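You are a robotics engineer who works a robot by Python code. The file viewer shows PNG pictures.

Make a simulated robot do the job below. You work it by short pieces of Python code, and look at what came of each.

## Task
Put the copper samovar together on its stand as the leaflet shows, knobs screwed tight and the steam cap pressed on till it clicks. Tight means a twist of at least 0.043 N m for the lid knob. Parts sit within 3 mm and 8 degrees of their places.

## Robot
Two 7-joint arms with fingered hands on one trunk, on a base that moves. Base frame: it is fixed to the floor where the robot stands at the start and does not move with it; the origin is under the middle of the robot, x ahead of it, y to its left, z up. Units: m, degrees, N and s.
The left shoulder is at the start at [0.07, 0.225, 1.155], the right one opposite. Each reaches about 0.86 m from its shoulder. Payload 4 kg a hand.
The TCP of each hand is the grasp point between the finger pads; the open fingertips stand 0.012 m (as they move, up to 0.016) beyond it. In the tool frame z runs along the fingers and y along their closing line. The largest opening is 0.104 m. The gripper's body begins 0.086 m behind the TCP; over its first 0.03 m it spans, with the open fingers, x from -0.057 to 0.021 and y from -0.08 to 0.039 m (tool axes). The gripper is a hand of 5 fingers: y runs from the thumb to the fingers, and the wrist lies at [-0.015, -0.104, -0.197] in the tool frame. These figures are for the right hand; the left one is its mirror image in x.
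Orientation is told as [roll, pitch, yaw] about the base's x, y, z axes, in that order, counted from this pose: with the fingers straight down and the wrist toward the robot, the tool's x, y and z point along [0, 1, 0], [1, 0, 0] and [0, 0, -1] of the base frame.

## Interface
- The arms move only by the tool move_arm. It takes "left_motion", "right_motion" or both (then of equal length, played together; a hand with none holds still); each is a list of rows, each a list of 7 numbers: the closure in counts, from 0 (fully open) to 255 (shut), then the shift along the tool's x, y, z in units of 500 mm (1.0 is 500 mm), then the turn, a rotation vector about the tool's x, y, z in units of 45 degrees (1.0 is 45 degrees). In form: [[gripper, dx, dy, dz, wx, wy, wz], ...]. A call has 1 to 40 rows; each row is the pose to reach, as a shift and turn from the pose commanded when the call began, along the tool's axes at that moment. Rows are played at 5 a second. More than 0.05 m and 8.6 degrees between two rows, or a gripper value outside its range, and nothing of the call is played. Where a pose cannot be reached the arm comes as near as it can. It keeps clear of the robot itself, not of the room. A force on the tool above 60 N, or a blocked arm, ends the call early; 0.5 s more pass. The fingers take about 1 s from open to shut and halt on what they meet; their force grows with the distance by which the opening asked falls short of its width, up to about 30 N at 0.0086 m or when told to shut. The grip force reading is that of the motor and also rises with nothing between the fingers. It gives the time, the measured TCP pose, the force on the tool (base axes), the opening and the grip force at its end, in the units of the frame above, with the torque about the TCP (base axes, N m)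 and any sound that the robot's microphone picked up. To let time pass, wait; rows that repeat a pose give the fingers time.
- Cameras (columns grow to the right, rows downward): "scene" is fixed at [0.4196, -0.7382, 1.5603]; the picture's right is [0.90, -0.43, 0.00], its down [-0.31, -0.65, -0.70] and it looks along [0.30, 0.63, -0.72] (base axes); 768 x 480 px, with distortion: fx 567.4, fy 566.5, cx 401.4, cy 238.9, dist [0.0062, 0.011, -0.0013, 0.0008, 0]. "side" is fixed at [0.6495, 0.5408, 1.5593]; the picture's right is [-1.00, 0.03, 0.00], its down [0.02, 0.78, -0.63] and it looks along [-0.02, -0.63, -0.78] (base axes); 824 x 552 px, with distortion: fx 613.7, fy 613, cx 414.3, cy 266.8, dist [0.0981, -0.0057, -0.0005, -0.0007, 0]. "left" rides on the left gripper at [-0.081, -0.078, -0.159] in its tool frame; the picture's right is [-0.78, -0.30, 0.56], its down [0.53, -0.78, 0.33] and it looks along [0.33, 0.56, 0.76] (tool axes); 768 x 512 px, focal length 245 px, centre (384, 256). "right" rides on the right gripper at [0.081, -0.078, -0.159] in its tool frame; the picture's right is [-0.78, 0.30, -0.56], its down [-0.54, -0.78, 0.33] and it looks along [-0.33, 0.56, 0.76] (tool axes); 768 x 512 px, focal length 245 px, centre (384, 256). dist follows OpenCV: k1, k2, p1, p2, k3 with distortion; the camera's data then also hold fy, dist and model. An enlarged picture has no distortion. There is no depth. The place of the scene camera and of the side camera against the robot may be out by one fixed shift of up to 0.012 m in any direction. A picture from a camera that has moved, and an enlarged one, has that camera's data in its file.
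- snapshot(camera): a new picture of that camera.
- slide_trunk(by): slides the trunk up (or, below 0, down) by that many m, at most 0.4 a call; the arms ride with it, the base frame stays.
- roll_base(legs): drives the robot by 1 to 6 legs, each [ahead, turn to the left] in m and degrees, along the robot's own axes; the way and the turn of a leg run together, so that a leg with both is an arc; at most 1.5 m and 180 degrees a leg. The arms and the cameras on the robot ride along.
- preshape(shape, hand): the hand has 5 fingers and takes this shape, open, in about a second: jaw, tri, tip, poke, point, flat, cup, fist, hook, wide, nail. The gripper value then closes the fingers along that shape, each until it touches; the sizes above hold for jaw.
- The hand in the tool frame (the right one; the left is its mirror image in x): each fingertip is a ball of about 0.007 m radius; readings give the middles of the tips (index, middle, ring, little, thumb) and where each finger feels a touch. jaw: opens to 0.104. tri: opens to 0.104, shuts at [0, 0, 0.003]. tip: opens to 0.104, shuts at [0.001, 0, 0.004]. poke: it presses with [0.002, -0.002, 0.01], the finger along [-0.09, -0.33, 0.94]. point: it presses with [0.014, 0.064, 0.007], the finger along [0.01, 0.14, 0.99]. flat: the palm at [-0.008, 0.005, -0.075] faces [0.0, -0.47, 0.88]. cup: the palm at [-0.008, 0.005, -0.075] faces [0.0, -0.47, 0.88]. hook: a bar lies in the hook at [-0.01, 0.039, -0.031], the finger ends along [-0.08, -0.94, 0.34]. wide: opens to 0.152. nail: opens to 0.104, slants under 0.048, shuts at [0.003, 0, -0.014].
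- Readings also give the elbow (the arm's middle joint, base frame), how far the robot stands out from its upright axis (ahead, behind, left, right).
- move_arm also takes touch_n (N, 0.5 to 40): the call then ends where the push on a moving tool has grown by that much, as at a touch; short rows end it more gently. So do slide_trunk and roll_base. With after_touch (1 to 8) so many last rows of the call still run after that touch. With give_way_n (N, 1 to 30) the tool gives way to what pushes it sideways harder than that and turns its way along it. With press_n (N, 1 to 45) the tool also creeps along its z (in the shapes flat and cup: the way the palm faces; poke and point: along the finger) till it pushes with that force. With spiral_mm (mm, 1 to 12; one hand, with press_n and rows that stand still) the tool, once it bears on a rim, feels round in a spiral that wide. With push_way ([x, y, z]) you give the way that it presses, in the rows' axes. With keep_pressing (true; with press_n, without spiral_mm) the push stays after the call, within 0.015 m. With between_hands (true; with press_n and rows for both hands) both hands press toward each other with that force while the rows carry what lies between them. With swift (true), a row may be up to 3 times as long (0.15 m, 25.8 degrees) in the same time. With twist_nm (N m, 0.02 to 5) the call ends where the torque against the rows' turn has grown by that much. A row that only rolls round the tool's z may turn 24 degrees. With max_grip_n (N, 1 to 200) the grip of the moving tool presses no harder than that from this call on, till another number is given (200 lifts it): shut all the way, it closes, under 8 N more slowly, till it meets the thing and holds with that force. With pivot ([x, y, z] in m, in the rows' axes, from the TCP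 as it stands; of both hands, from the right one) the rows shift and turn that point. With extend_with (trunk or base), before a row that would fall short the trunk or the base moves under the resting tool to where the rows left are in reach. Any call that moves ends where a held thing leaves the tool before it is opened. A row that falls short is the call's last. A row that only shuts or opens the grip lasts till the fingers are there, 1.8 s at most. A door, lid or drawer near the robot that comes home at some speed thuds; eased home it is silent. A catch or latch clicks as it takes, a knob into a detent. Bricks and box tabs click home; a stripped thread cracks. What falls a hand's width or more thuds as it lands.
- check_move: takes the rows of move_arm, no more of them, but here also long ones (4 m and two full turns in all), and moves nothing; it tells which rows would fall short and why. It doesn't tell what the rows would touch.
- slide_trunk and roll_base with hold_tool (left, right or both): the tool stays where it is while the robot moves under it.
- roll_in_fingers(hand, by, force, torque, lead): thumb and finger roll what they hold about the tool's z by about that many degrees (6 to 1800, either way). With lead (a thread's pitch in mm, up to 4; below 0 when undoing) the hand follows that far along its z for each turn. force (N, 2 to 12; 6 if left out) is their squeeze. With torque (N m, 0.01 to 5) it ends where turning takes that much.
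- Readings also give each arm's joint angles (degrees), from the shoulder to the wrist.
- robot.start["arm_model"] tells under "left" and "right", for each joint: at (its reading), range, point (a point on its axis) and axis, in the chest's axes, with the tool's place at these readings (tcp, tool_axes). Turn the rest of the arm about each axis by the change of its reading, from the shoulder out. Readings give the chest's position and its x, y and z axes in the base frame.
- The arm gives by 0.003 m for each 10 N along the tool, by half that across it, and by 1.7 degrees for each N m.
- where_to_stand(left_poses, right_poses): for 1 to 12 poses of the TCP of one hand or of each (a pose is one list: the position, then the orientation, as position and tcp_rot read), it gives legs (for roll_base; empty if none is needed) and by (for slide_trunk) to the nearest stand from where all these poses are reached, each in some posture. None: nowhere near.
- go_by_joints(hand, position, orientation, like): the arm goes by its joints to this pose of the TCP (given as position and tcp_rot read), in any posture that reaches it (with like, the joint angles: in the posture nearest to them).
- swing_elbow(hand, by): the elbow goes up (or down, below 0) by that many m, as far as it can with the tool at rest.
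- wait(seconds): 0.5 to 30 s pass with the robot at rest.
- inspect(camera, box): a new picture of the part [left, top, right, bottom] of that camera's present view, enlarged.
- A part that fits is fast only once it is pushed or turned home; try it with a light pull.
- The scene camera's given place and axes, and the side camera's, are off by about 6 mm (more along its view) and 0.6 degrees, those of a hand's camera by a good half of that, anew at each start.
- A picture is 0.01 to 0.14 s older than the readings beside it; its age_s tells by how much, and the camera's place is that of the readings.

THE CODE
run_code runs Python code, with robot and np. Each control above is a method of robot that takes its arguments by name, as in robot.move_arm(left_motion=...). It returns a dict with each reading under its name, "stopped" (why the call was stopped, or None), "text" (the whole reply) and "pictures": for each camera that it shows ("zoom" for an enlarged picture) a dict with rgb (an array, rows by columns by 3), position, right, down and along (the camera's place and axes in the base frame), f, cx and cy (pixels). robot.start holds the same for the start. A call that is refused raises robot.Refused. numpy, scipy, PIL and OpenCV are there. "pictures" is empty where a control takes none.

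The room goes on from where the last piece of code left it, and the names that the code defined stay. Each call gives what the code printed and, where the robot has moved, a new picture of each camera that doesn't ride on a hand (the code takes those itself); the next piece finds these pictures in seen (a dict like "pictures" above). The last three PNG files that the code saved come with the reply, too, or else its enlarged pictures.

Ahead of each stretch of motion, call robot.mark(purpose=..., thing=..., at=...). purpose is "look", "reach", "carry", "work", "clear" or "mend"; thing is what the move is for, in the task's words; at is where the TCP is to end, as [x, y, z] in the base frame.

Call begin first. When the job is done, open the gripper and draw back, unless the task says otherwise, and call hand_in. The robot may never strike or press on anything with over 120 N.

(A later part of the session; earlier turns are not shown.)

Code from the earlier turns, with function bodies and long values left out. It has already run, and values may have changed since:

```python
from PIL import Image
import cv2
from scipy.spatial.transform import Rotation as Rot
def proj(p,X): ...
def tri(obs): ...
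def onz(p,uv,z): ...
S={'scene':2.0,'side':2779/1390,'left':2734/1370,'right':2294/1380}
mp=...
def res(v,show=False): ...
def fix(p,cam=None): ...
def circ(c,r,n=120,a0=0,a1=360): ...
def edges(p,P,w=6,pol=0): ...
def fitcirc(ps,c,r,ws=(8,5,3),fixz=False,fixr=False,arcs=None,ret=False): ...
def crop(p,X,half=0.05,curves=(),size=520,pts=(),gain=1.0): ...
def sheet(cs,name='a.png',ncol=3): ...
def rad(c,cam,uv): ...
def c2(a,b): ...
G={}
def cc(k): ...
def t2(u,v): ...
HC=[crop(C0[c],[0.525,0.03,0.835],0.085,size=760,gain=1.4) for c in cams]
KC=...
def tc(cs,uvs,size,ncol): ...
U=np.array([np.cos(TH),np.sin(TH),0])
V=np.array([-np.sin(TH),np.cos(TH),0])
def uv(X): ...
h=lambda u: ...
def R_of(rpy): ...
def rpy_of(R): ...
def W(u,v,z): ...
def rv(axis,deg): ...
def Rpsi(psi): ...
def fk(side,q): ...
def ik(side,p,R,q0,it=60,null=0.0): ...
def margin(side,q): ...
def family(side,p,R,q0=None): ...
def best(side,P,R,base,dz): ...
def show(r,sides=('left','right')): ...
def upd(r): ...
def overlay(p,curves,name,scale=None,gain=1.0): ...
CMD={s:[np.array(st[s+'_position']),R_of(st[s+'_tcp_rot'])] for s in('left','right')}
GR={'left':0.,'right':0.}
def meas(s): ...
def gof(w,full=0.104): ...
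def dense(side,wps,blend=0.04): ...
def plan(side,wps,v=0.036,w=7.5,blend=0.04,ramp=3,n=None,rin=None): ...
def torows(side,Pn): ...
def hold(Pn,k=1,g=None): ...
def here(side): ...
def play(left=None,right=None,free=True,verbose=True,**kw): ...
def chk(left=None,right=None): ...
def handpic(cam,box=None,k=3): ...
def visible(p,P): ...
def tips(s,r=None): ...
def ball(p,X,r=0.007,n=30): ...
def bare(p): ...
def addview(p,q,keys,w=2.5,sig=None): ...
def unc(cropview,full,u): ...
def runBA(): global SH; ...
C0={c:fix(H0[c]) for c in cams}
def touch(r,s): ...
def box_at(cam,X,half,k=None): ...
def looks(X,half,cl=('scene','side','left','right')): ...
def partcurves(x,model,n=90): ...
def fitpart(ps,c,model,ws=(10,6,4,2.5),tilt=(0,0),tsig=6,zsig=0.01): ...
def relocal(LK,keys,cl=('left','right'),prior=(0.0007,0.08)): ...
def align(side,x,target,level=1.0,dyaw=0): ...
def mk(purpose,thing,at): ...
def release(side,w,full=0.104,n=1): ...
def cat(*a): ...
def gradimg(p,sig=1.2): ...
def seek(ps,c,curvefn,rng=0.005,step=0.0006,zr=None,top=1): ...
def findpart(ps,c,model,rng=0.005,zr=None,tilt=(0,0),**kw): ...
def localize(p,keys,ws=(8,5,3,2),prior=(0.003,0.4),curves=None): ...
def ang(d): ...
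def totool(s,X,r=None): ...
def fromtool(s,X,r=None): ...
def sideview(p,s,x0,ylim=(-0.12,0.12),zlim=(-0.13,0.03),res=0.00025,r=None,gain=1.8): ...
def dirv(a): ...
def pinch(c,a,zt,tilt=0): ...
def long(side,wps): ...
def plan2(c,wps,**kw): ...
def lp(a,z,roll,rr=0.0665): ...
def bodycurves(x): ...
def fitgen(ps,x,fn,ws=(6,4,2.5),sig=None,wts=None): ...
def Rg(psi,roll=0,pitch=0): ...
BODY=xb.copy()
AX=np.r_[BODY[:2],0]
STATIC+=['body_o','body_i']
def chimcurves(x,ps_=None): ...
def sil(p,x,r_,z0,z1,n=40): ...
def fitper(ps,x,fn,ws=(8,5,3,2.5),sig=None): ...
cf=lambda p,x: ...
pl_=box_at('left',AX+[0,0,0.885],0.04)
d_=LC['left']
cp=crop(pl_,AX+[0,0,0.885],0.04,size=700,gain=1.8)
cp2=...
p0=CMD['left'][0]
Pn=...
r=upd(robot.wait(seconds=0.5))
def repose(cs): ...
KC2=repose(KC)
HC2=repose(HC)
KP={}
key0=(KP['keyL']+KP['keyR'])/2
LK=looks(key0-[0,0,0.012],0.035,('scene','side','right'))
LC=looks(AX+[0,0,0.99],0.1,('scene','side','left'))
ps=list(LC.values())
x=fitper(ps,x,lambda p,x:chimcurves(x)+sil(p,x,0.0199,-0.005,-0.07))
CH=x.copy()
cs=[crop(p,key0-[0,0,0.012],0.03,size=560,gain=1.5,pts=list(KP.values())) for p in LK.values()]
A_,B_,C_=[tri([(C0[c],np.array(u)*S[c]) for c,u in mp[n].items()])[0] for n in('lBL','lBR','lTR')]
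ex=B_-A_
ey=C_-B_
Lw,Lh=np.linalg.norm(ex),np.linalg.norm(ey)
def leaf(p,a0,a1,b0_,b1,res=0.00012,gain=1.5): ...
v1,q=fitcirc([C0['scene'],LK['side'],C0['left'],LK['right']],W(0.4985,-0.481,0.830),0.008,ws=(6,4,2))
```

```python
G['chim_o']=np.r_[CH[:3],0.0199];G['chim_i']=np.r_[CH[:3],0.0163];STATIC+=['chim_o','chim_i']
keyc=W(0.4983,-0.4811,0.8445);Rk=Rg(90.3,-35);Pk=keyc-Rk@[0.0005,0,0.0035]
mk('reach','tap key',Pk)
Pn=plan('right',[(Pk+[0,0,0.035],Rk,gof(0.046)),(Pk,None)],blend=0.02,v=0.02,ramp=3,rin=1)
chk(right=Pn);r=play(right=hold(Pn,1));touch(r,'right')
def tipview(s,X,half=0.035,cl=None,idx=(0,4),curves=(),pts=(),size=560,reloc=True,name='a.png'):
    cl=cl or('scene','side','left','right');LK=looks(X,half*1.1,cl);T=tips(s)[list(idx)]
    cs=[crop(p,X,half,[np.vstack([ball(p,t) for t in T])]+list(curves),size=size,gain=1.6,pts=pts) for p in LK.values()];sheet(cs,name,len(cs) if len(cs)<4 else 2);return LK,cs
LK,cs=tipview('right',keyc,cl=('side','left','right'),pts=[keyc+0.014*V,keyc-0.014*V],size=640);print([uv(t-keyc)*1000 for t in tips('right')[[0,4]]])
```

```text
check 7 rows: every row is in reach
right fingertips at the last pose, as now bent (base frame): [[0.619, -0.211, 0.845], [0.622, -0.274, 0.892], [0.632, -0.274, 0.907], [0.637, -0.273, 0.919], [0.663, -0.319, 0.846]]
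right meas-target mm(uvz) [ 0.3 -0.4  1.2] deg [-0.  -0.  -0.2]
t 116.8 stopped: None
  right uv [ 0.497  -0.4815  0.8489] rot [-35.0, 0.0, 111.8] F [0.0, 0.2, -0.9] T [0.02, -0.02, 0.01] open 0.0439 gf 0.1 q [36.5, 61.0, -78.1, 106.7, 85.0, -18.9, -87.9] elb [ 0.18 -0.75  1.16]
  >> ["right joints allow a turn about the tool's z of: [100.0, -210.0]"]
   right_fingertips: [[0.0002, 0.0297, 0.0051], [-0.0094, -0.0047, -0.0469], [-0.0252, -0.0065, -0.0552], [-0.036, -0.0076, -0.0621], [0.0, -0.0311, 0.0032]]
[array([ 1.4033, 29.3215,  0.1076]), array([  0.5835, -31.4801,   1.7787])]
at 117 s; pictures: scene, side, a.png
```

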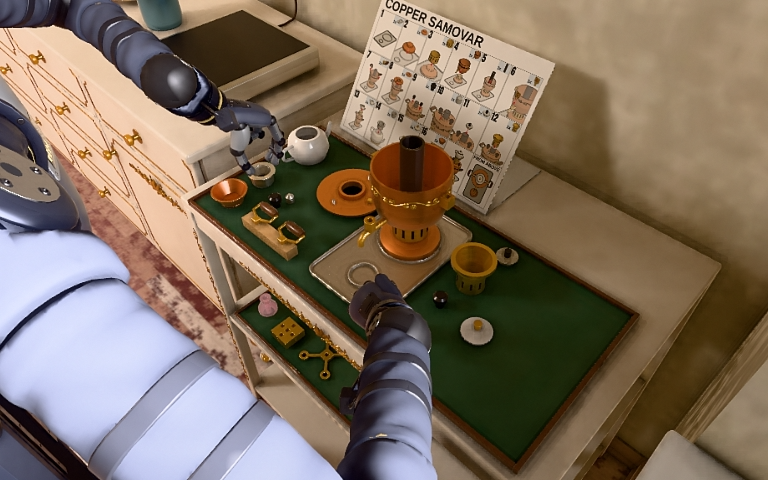

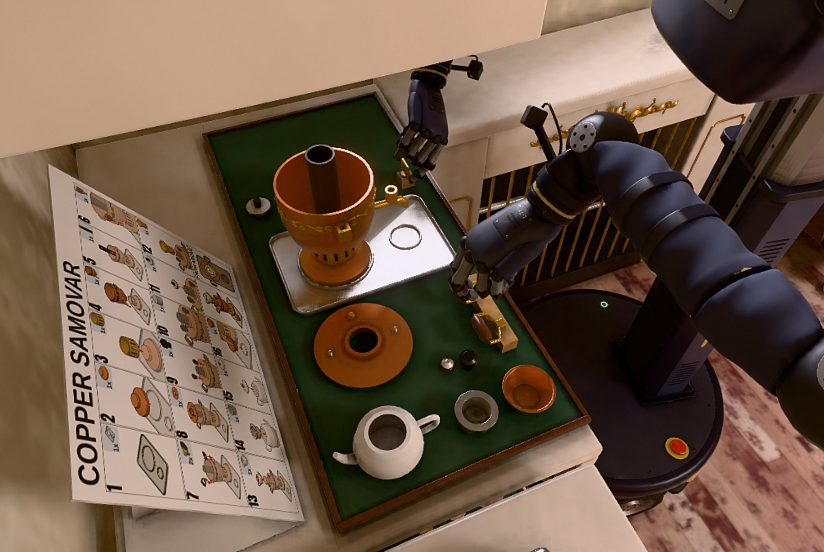

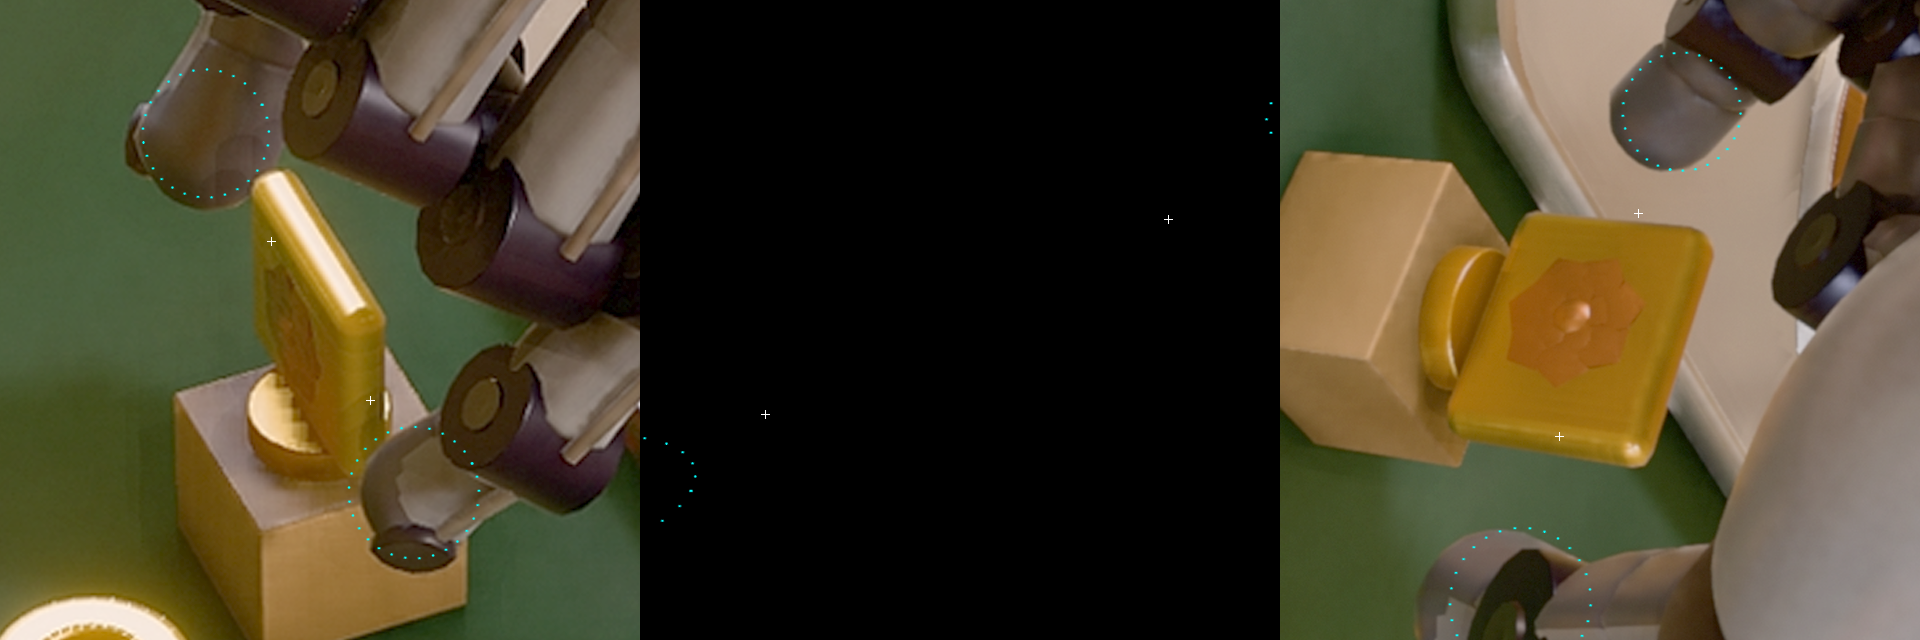

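```python
r=play(right=hold(here('right'),3,255)[1:],max_grip_n=14,free=False);touch(r,'right')
LK,cs=tipview('right',keyc,cl=('side','right'),pts=[keyc+0.014*V,keyc-0.014*V],size=640);print([uv(t-keyc)*1000 for t in tips('right')[[0,4]]])
```

```text
right meas-target mm(uvz) [ 0.3 -0.1  0.7] deg [-0.   -0.   -0.13]
t 118.7 stopped: None
  right uv [ 0.4971 -0.4813  0.8488] rot [-35.0, 0.0, 111.8] F [-0.3, 0.4, 0.8] T [-0.01, -0.01, 0.0] open 0.0211 gf 13.4 q [36.5, 60.9, -78.1, 106.7, 85.0, -18.9, -87.9] elb [ 0.18 -0.75  1.16]
  >> ["right joints allow a turn about the tool's z of: [100.0, -210.0]"]
   right_mean force: [-0.04, -0.03, 0.2]
   right_fingertips: [[-0.0002, 0.0178, 0.0037], [-0.0088, -0.0029, -0.0556], [-0.0251, -0.0067, -0.0626], [-0.036, -0.007, -0.0685], [0.0001, -0.0189, 0.0026]]
   right_touch: [[0.0004, 0.0141, 0.0038], -, -, -, [-0.0001, -0.0145, 0.0028]]
[array([ 1.0227, 17.6065,  1.3839]), array([  0.2101, -19.095 ,   2.1128])]
at 119 s; pictures: scene, side, a.png
```

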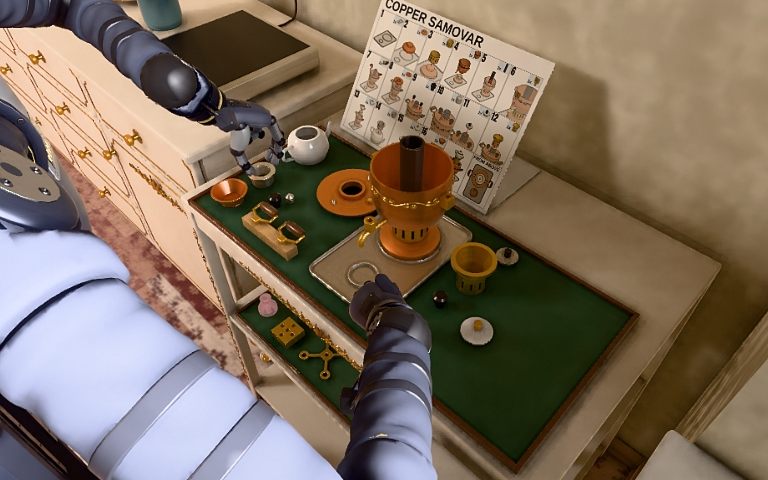

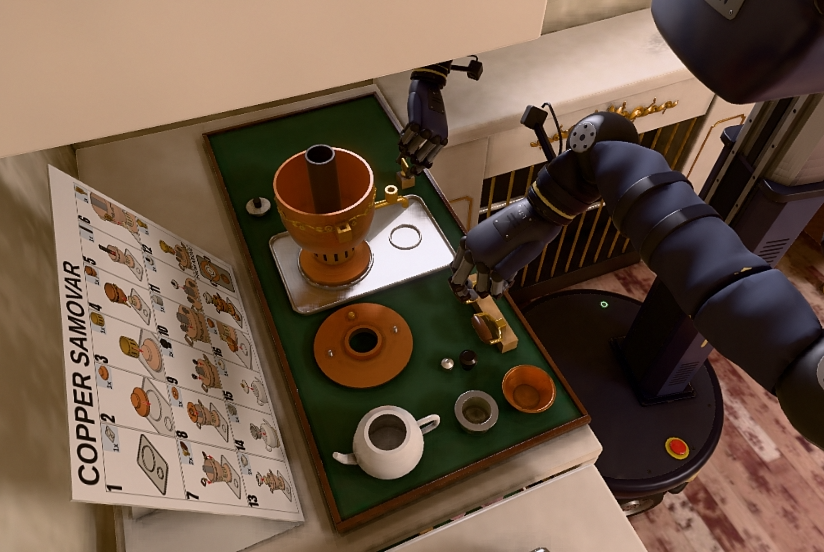

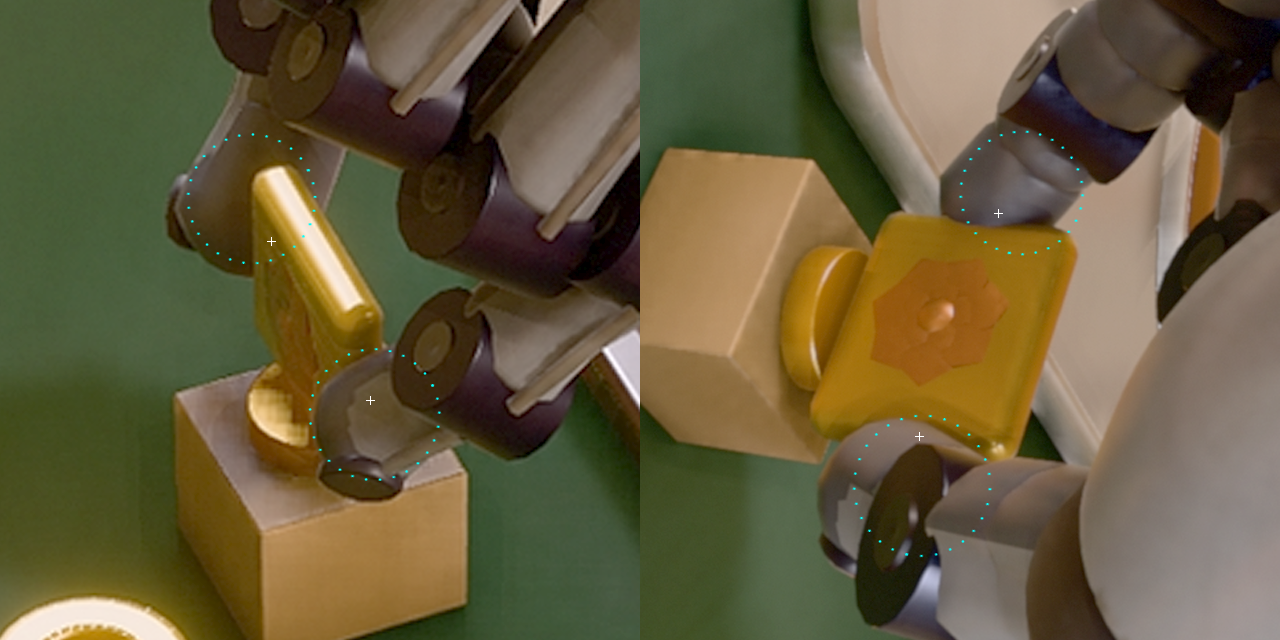

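```python
TAP=bodycurves(BODY)[2].mean(0);print(uv(TAP))
keyb=W(0.4983,-0.4811,0.8272)
p0=CMD['right'][0];dl=TAP+[0,0,0.024]-keyb
mk('carry','tap key',p0+TAP-keyb)
Pn=plan('right',[(p0+[0,0,0.028],None)],v=0.01,ramp=0,rin=2)
D2=plan('right',[(p0+[0,0,0.028],None),(p0+[0,0,0.11],None),(p0+dl+[0,0,0.016]-0.012*U-0.03*V,None),(p0+dl+[0,0,0.012],None),(p0+dl,None)],blend=[0.002,0.04,0.02,0.008],v=0.028,ramp=4,rin=0)
Pn=np.vstack([Pn,D2[D2[:,2]>p0[2]+0.04]])
chk(right=Pn);r=play(right=Pn);touch(r,'right')
LK=looks(TAP+[0,0,0.02],0.04);relocal(LK,STATIC,prior=(0.0007,0.05))
cs=[crop(p,TAP+[0,0,0.02],0.035,bodycurves(BODY)[2:]+[circ(TAP+[0,0,0.0273],0.0078,40)],size=640,gain=1.6) for p in LK.values()];sheet(cs,'a.png',2)
```

```text
[ 0.5727 -0.3573  0.9295]
check 15 rows: every row is in reach
right fingertips at the last pose, as now bent (base frame): [[0.658, -0.104, 0.971], [0.641, -0.133, 1.025], [0.651, -0.134, 1.04], [0.656, -0.131, 1.051], [0.671, -0.138, 0.972]]
right meas-target mm(uvz) [ 1.1 -0.3  0.3] deg [-0.   -0.   -0.13]
t 122.1 stopped: None
  right uv [ 0.5723 -0.3578  0.9747] rot [-35.0, 0.0, 111.8] F [-0.4, 0.0, -0.3] T [0.0, 0.01, -0.01] open 0.021 gf 14.3 q [50.5, 43.5, -72.1, 114.3, 58.6, -42.5, -47.1] elb [ 0.27 -0.7   1.15]
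  >> ["right joints allow a turn about the tool's z of: [100.0, -220.0]"]
   right_fingertips: [[-0.0002, 0.0178, 0.0037], [-0.0084, -0.0021, -0.0594], [-0.0249, -0.004, -0.0654], [-0.0374, -0.0059, -0.0692], [0.0001, -0.0189, 0.0026]]
   right_touch: [[0.0005, 0.0143, 0.0042], -, -, -, [-0.0003, -0.0147, 0.0032]]
left reloc [-0.  -0.   0.1] [ 0.01  0.   -0.  ] [ 0.59 69.  ]
right reloc [-1.   1.1  0.3] [0.03 0.01 0.01] [  0.74 190.  ]
at 122 s; pictures: scene, side, a.png
```

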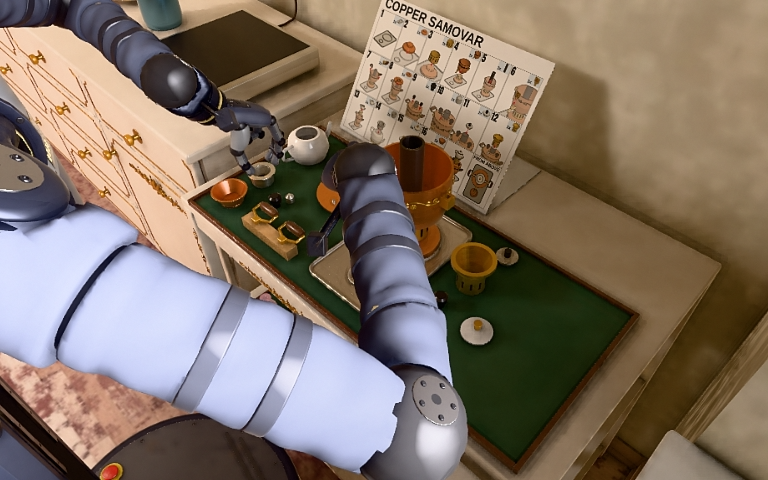

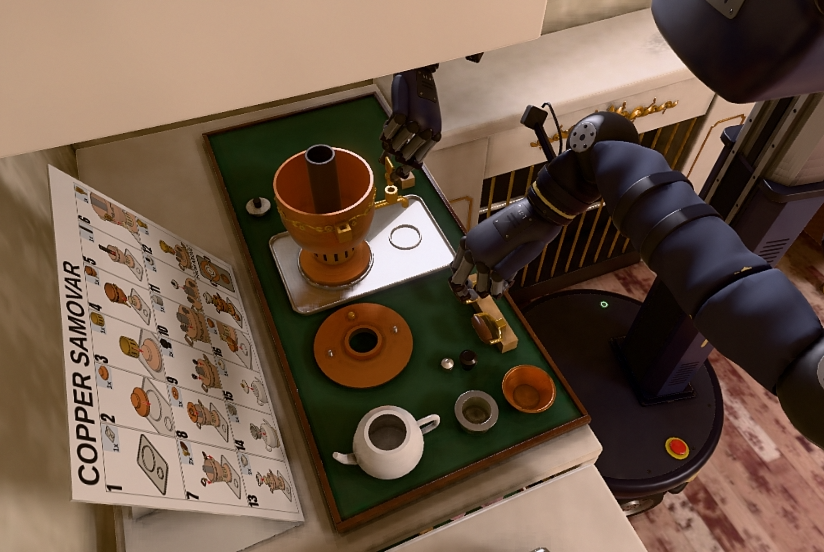

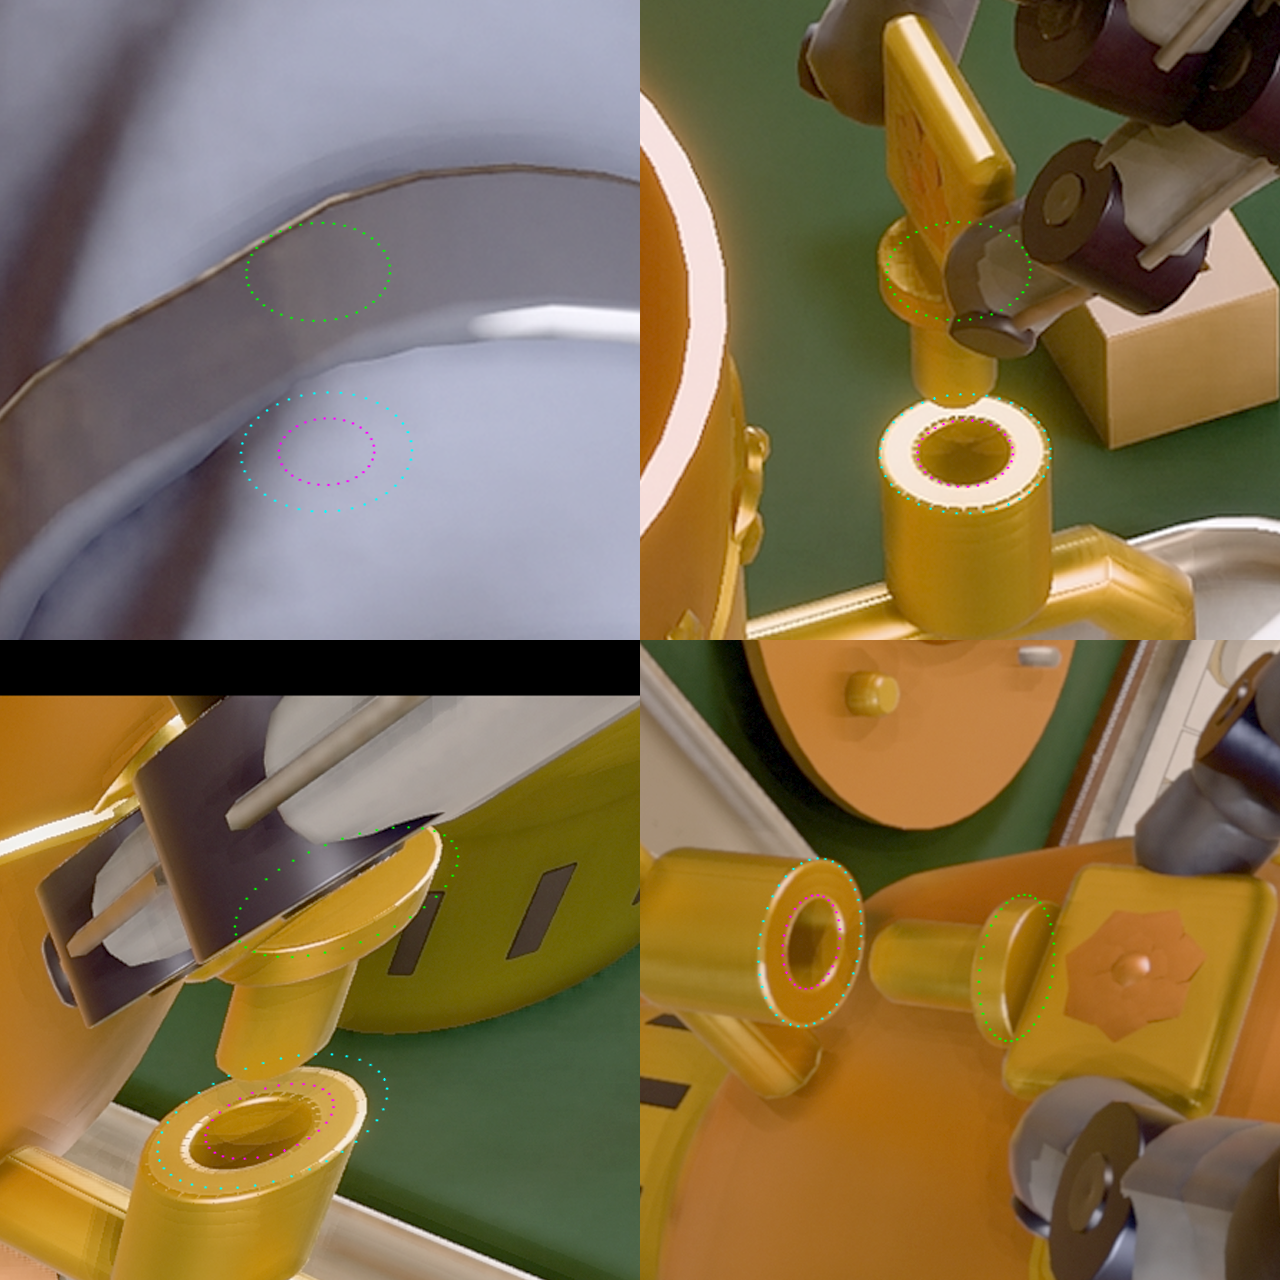

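```python
def reloc_on(p,curves,keys=(),ws=(14,8,4,2.5),prior=(0.001,0.08)):
    q,x_,ql=localize(p,keys,ws=ws,prior=prior,curves=curves);print(p['cam'],'reloc',(uv(q['position']-p['position'])*1000).round(1),np.round(ql,2));return q
for c in('left','right'):LK[c]=reloc_on(LK[c],bodycurves(BODY)[2:])
ps=[LK[c] for c in('side','left','right')]
def nearhalf(p,x,z,r_,span=85):
    d=p['position']-x[:3];a=np.degrees(np.arctan2(d[1],d[0]));return partcurves(x,[(z,r_,a-span,a+span)],30)[0]
kf=lambda p,x:[nearhalf(p,x,0,0.0079,110),nearhalf(p,x,-0.003,0.0079)]+sil(p,x,0.0045,-0.009,-0.015,15)
x=fitper(ps,np.r_[TAP+[0,0,0.028]+0.0009*U,0,0],kf,ws=(8,5,3),sig=[0.002]*3+[0.02]*2)
print('peg off',(uv(x[:3]+Rot.from_rotvec([x[3],x[4],0]).as_matrix()@[0,0,-0.017]-TAP)*1000).round(1))
sheet([crop(p,TAP+[0,0,0.016],0.025,bodycurves(BODY)[2:]+kf(p,x),size=600,gain=1.5) for p in ps])
```

```text
left reloc [-0.6 -1.   0.8] [ 0.72 69.  ]
right reloc [-0.6 -0.2 -0.2] [ 0.84 70.  ]
fit uvz [ 0.5733 -0.3573  0.9581] tilt u,v [-0.13 -0.93] yaw [] inl 0.56 250
peg off [ 0.9 -0.1 11.6]
at 122 s; pictures: a.png
```

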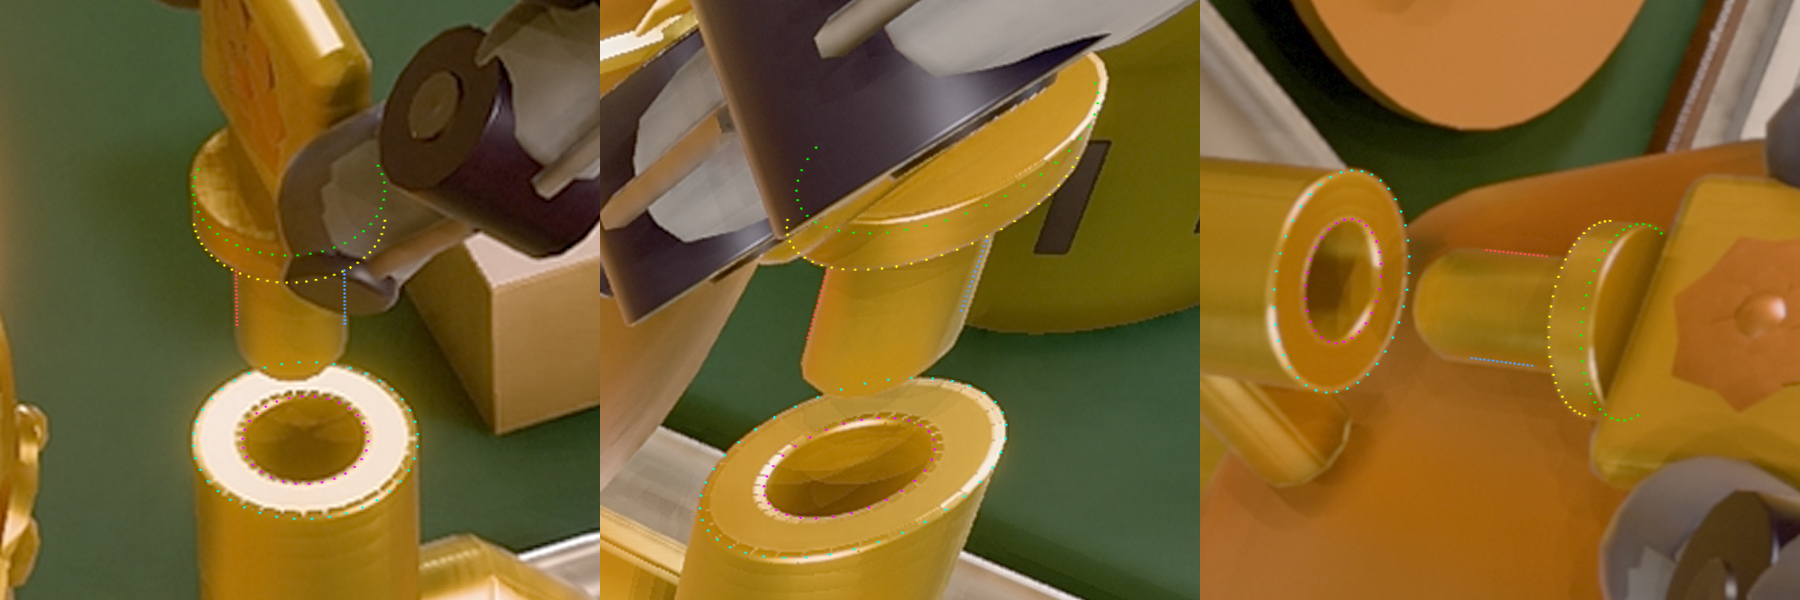

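```python
p0=CMD['right'][0];pA=p0-0.0010*U+0.0001*V
Pn=plan('right',[(pA-[0,0,0.006],None),(pA-[0,0,0.0248],None)],v=0.0032,blend=0.002,ramp=2,rin=0)
r=play(right=Pn,touch_n=2.5,free=False)
LK=looks(TAP+[0,0,0.008],0.04,('side','left','right'))
for c in('left','right'):LK[c]=reloc_on(LK[c],bodycurves(BODY)[2:3],ws=(6,3))
sheet([crop(p,TAP+[0,0,0.008],0.025,bodycurves(BODY)[2:3],size=600,gain=1.5) for p in LK.values()])
```

```text
right meas-target mm(uvz) [-0.7 -0.3  0.5] deg [ 0.   -0.   -0.08]
t 124.2 stopped: None
  right uv [ 0.5699 -0.3578  0.9502] rot [-35.0, 0.0, 111.8] F [0.8, 0.5, -0.6] T [0.02, -0.03, 0.0] open 0.021 gf 14.4 q [48.1, 43.1, -73.2, 112.2, 57.0, -39.8, -48.5] elb [ 0.27 -0.7   1.14]
  >> ["right joints allow a turn about the tool's z of: [100.0, -220.0]"]
left reloc [-0.3 -0.4  0. ] [ 0.54 28.  ]
right reloc [-0.5  0.3 -0.2] [ 0.35 37.  ]
at 124 s; pictures: scene, side, a.png
```

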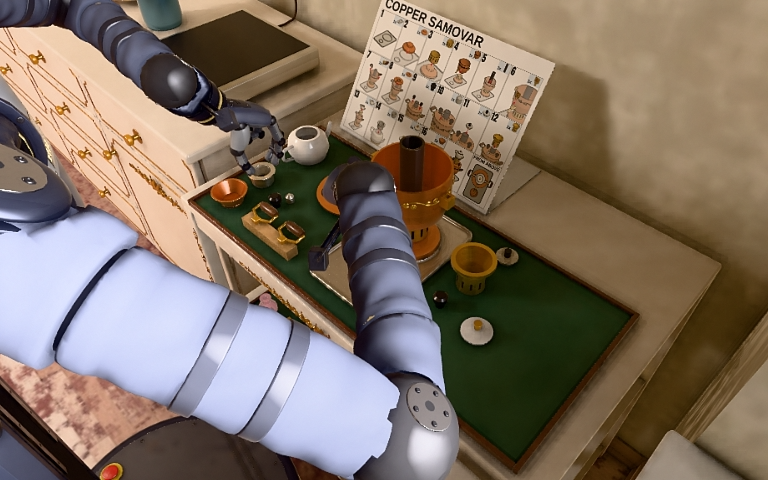

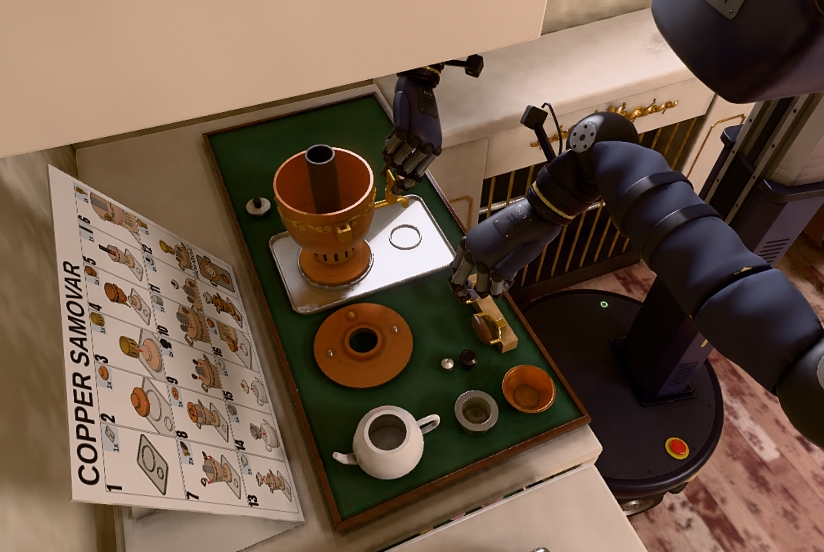

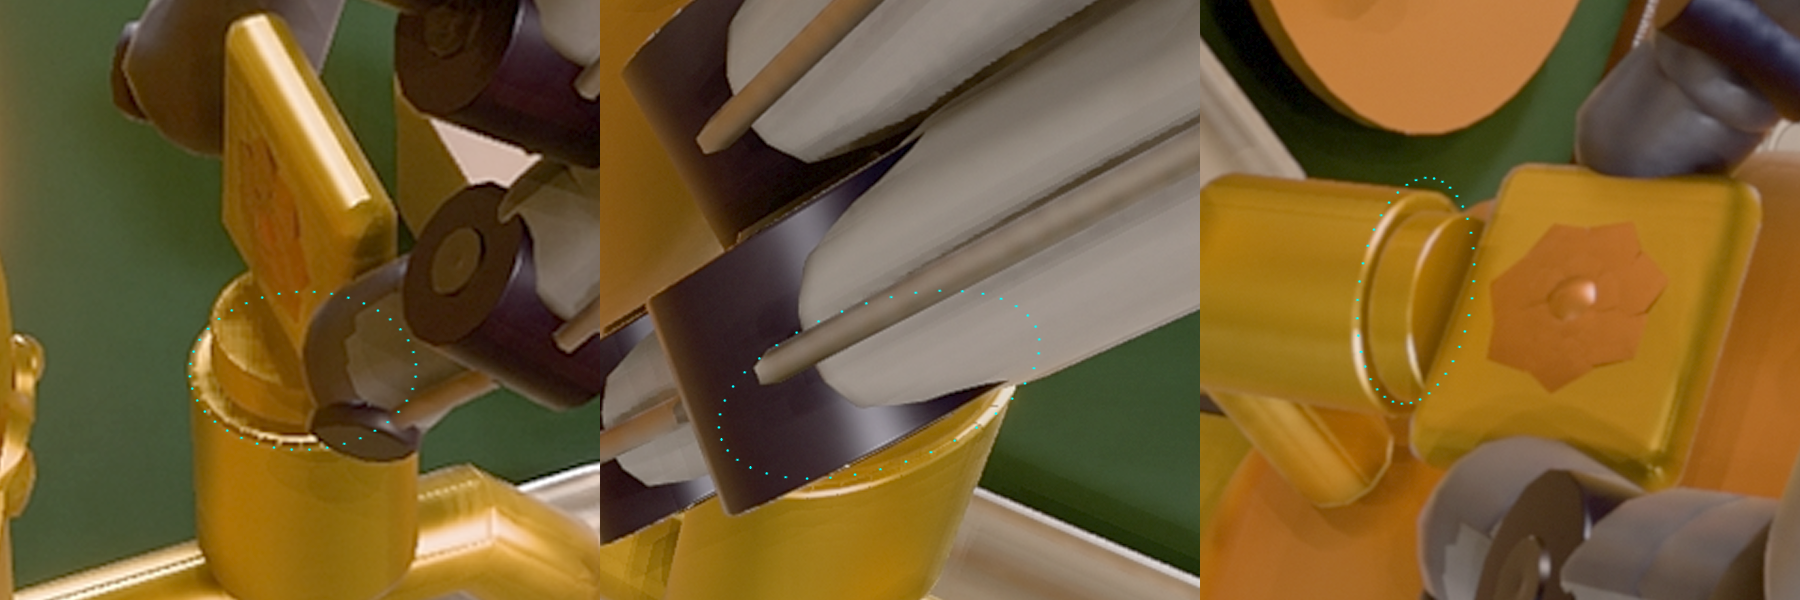

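```python
p0=CMD['right'][0];mk('clear','tap key',W(0.46,-0.55,0.94))
play(right=release('right',0.044),verbose=False,free=False)
Pn=plan('right',[(p0+[0,0,0.035]-0.025*U,None),(W(0.49,-0.46,0.99),Rg(60,-20)),(W(0.46,-0.54,0.95),Rg(20),gof(0.06))],blend=[0.015,0.04],ramp=3,rin=2)
chk(right=Pn);r=play(right=Pn)
r=upd(robot.preshape(shape='tri',hand='right'));GR['right']=0.
HP={}
for n,u in {'h1blk':[(288,321),(1216,497),(292,1264),(934,1117)],'h2blk':[(499,483),(1060,246),(514,994),(1380,1192)],
 'h1endL':[(322,192),(1147,626),(108,1276),(820,960)],'h1endR':[(461,297),(1043,449),(243,1110),(1141,1024)],
 'h2endL':[(533,345),(990,362),(315,1023),(1286,1053)],'h2endR':[(678,460),(897,198),(457,850),None],
 'h1grip':[(394,245),(1094,541),(175,1187),(983,989)],'h2grip':[(606,404),(941,286),(385,935),None]}.items():
    X,e=tc(HC2,u,760,2);HP[n]=X;print(n,uv(X),e)
LK=looks(TAP+[0,0,0.01],0.035,('scene','side','right'))
LS=[box_at('scene',AX+W(0,-0.078,0.9665),0.03),box_at('side',AX+W(0,0.078,0.9665),0.03),box_at('right',AX+W(0,-0.078,0.9665),0.03)]
cs=[crop(p,TAP+[0,0,0.01],0.028,bodycurves(BODY)[2:3],size=560,gain=1.5) for p in LK.values()]+[crop(p,AX+W(0,s*0.078,0.9665),0.02,size=560,gain=1.5,pts=[AX+W(0,s*0.078,0.9665)]) for p,s in zip(LS,(-1,1,-1))];sheet(cs)
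```

```text
check 14 rows: every row is in reach
right fingertips at the last pose, as now bent (base frame): [[0.649, -0.313, 0.946], [0.63, -0.341, 0.997], [0.638, -0.355, 1.006], [0.644, -0.365, 1.012], [0.605, -0.352, 0.947]]
right meas-target mm(uvz) [0.3 0.1 0.6] deg [-0.02 -0.22  0.3 ]
t 129.0 stopped: None
  right uv [ 0.4603 -0.5399  0.9506] rot [-0.1, -0.2, 42.0] F [-0.4, -0.1, 0.1] T [0.03, 0.0, -0.03] open 0.0614 gf 0.0 q [27.2, 73.0, -53.6, 127.7, 45.9, -45.9, 27.3] elb [ 0.13 -0.77  1.21]
  >> ["right joints allow a turn about the tool's z of: [80.0, -210.0]"]
h1blk [ 0.4969 -0.134   0.8373] [0.5 0.4 0.9 0.2]
h2blk [ 0.4971 -0.2089  0.8377] [0.5 0.4 0.5 0.6]
h1endL [ 0.5268 -0.1087  0.8404] [0.7 0.9 0.5 1. ]
h1endR [ 0.527  -0.1585  0.8398] [0.7 0.6 0.6 0.9]
h2endL [ 0.5272 -0.1838  0.8405] [1.3 0.8 0.7 1.3]
h2endR [ 0.5271 -0.234   0.8403] [0.6 0.8 1. ]
h1grip [ 0.5276 -0.1336  0.8399] [0.6 0.3 0.8 1.2]
h2grip [ 0.528  -0.2088  0.8393] [0.4 0.1 0.3]
at 130 s; pictures: scene, side, a.png
```

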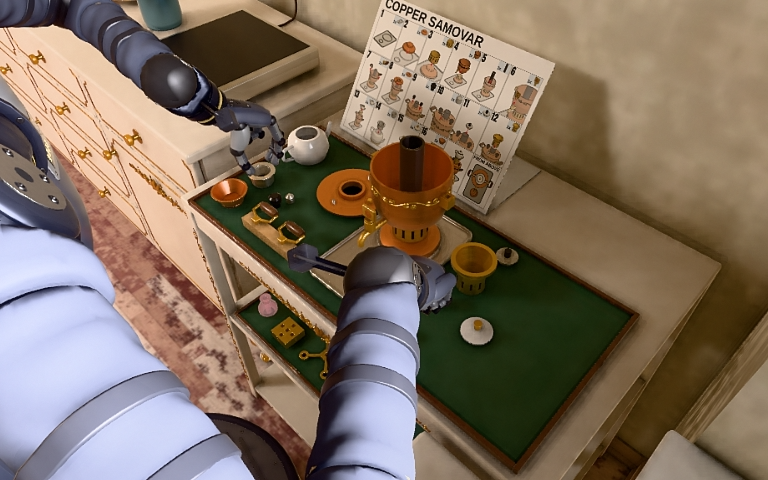

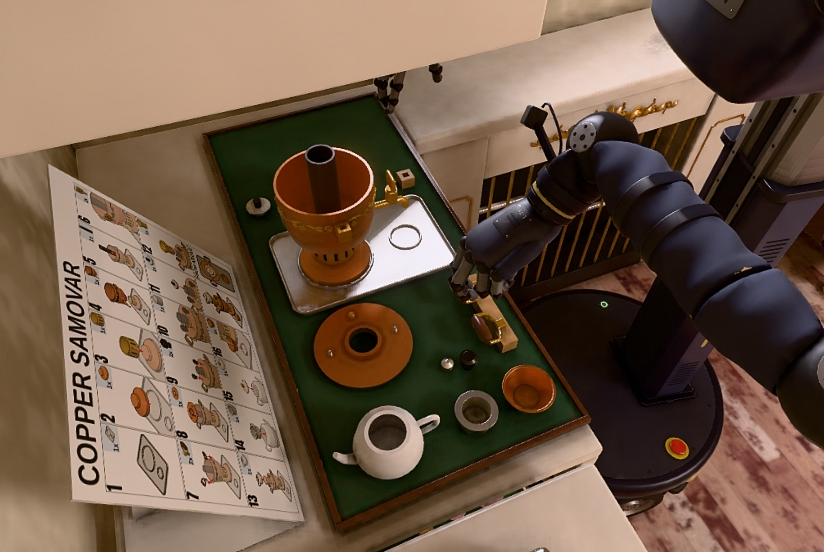

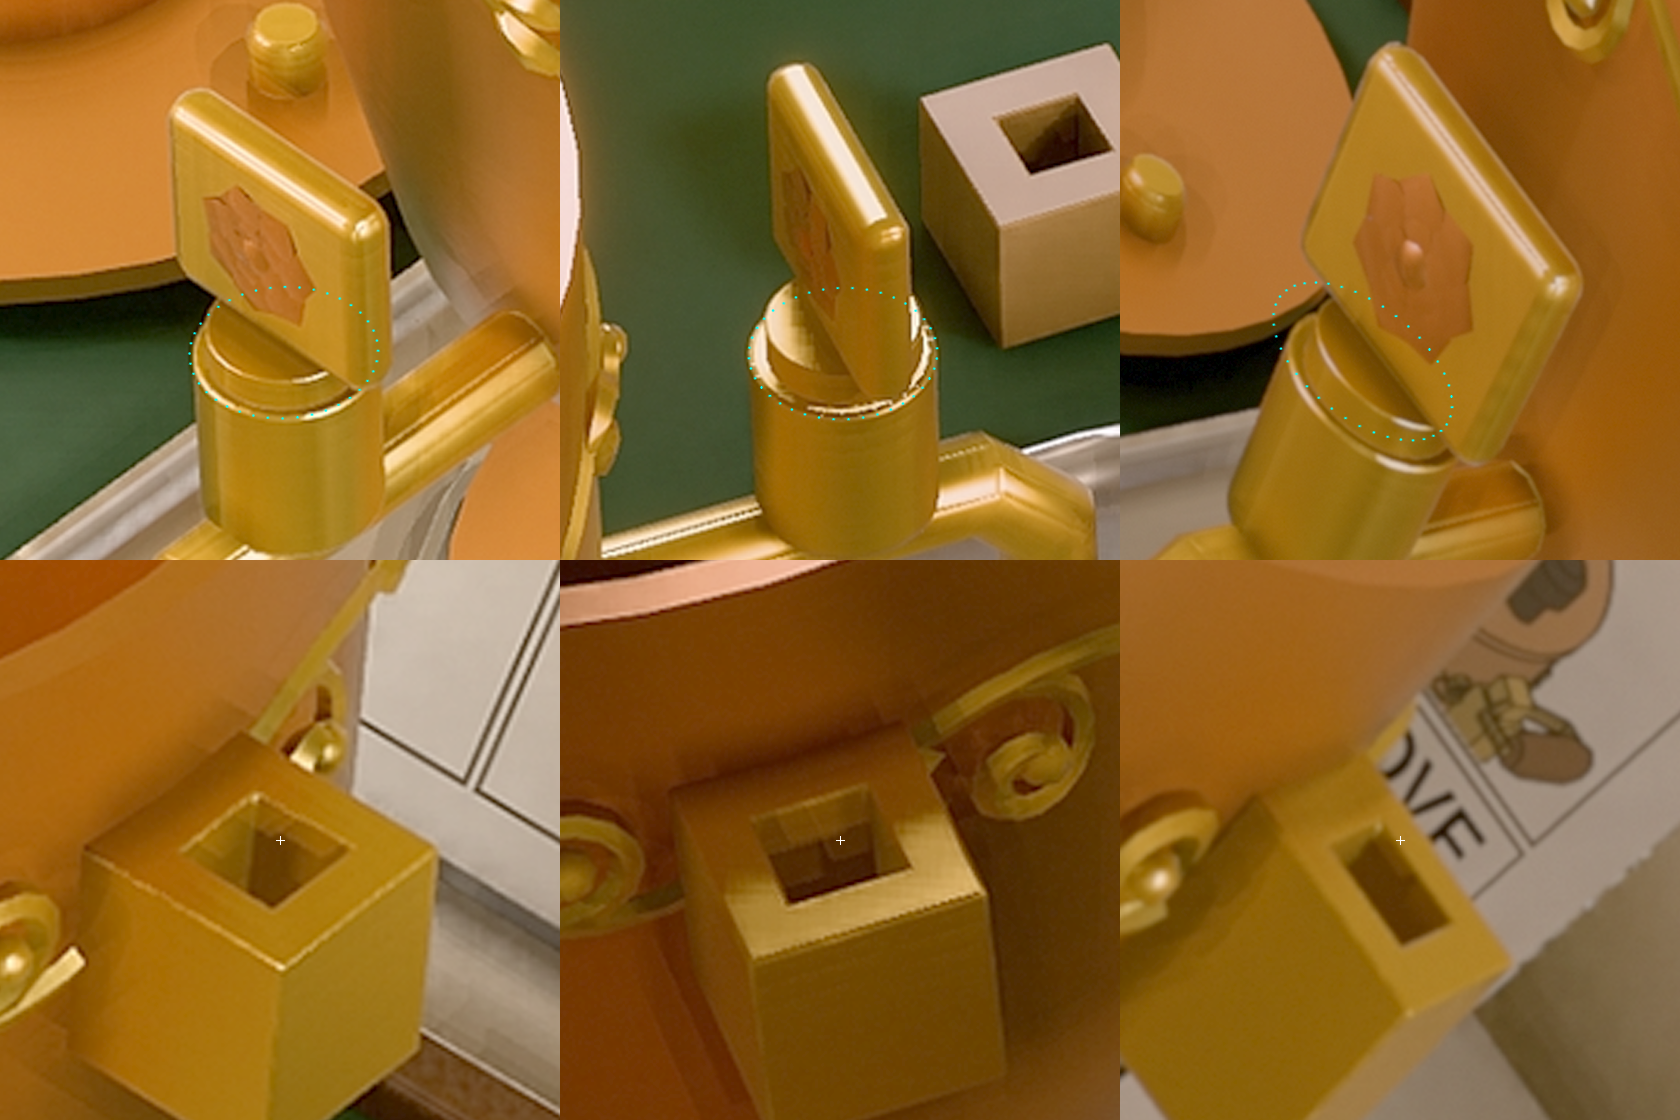

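```python
cR=[(255,232),(352,288),(274,349),(180,292)];cL=[(190,258),(308,226),(353,308),(225,346)]
for z in(0.965,0.966,0.967):
    PR_=np.array([onz(cs[3],u,z) for u in cR]);PL_=np.array([onz(cs[4],u,z) for u in cL])
    print(z,uv(PR_.mean(0)-AX),uv(PL_.mean(0)-AX),np.linalg.norm(np.diff(PR_,axis=0),axis=1),np.linalg.norm(np.diff(PL_,axis=0),axis=1))
g1=W(0.5272,-0.1336,0.8402);R1=Rg(0)
P1=g1+[0,0,0.0045]+0.0008*U
mk('reach','handle',P1)
CMD['left']=list(meas('left'))
Pn=plan('left',[(P1+[0,0,0.05],R1,gof(0.021)),(P1+[0,0,0.018],None)],blend=0.02,v=0.026,ramp=2,rin=1)
r=play(left=hold(Pn,1));touch(r,'left');print([(uv(t-g1)*1000).round(1) for t in tips('left')[[0,1,4]]])
LK,cs=tipview('left',g1+[0,0,0.005],0.04,cl=('scene','side','left'),idx=(0,1,4),pts=[g1,HP['h1blk']],size=640)
```

```text
0.965 [-0.0002 -0.0769  0.965 ] [0.0005 0.0767 0.965 ] [0.0089 0.0088 0.0088] [0.0088 0.0088 0.0096]
0.966 [-0.0011 -0.0776  0.966 ] [0.0007 0.0776 0.966 ] [0.0089 0.0088 0.0088] [0.0088 0.0088 0.0096]
0.967 [-0.002  -0.0783  0.967 ] [0.001  0.0785 0.967 ] [0.0089 0.0088 0.0087] [0.0088 0.0088 0.0096]
left meas-target mm(uvz) [-0.1  1.4  0. ] deg [-0.1 -0.3 -0.1]
t 131.3 stopped: None
  left uv [ 0.5279 -0.1322  0.8627] rot [-0.1, -0.3, 21.6] F [-0.1, 0.3, -0.1] T [0.02, 0.0, -0.03] open 0.0192 gf 0.2 q [43.9, 48.8, -91.2, 123.9, 6.4, -81.9, 98.4] elb [0.42 0.18 1.14]
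  >> ["left joints allow a turn about the tool's z of: [80.0, -80.0]"]
   left_fingertips: [[-0.0087, 0.0174, 0.0038], [0.0086, 0.0175, 0.0041], [0.0246, -0.0073, -0.0542], [0.0362, -0.0079, -0.0619], [0.0009, -0.018, 0.0034]]
[array([18.1, -7.3, 18.8]), array([18.3, 10. , 18.5]), array([-17.2,   2.4,  19. ])]
at 131 s; pictures: scene, side, a.png
```

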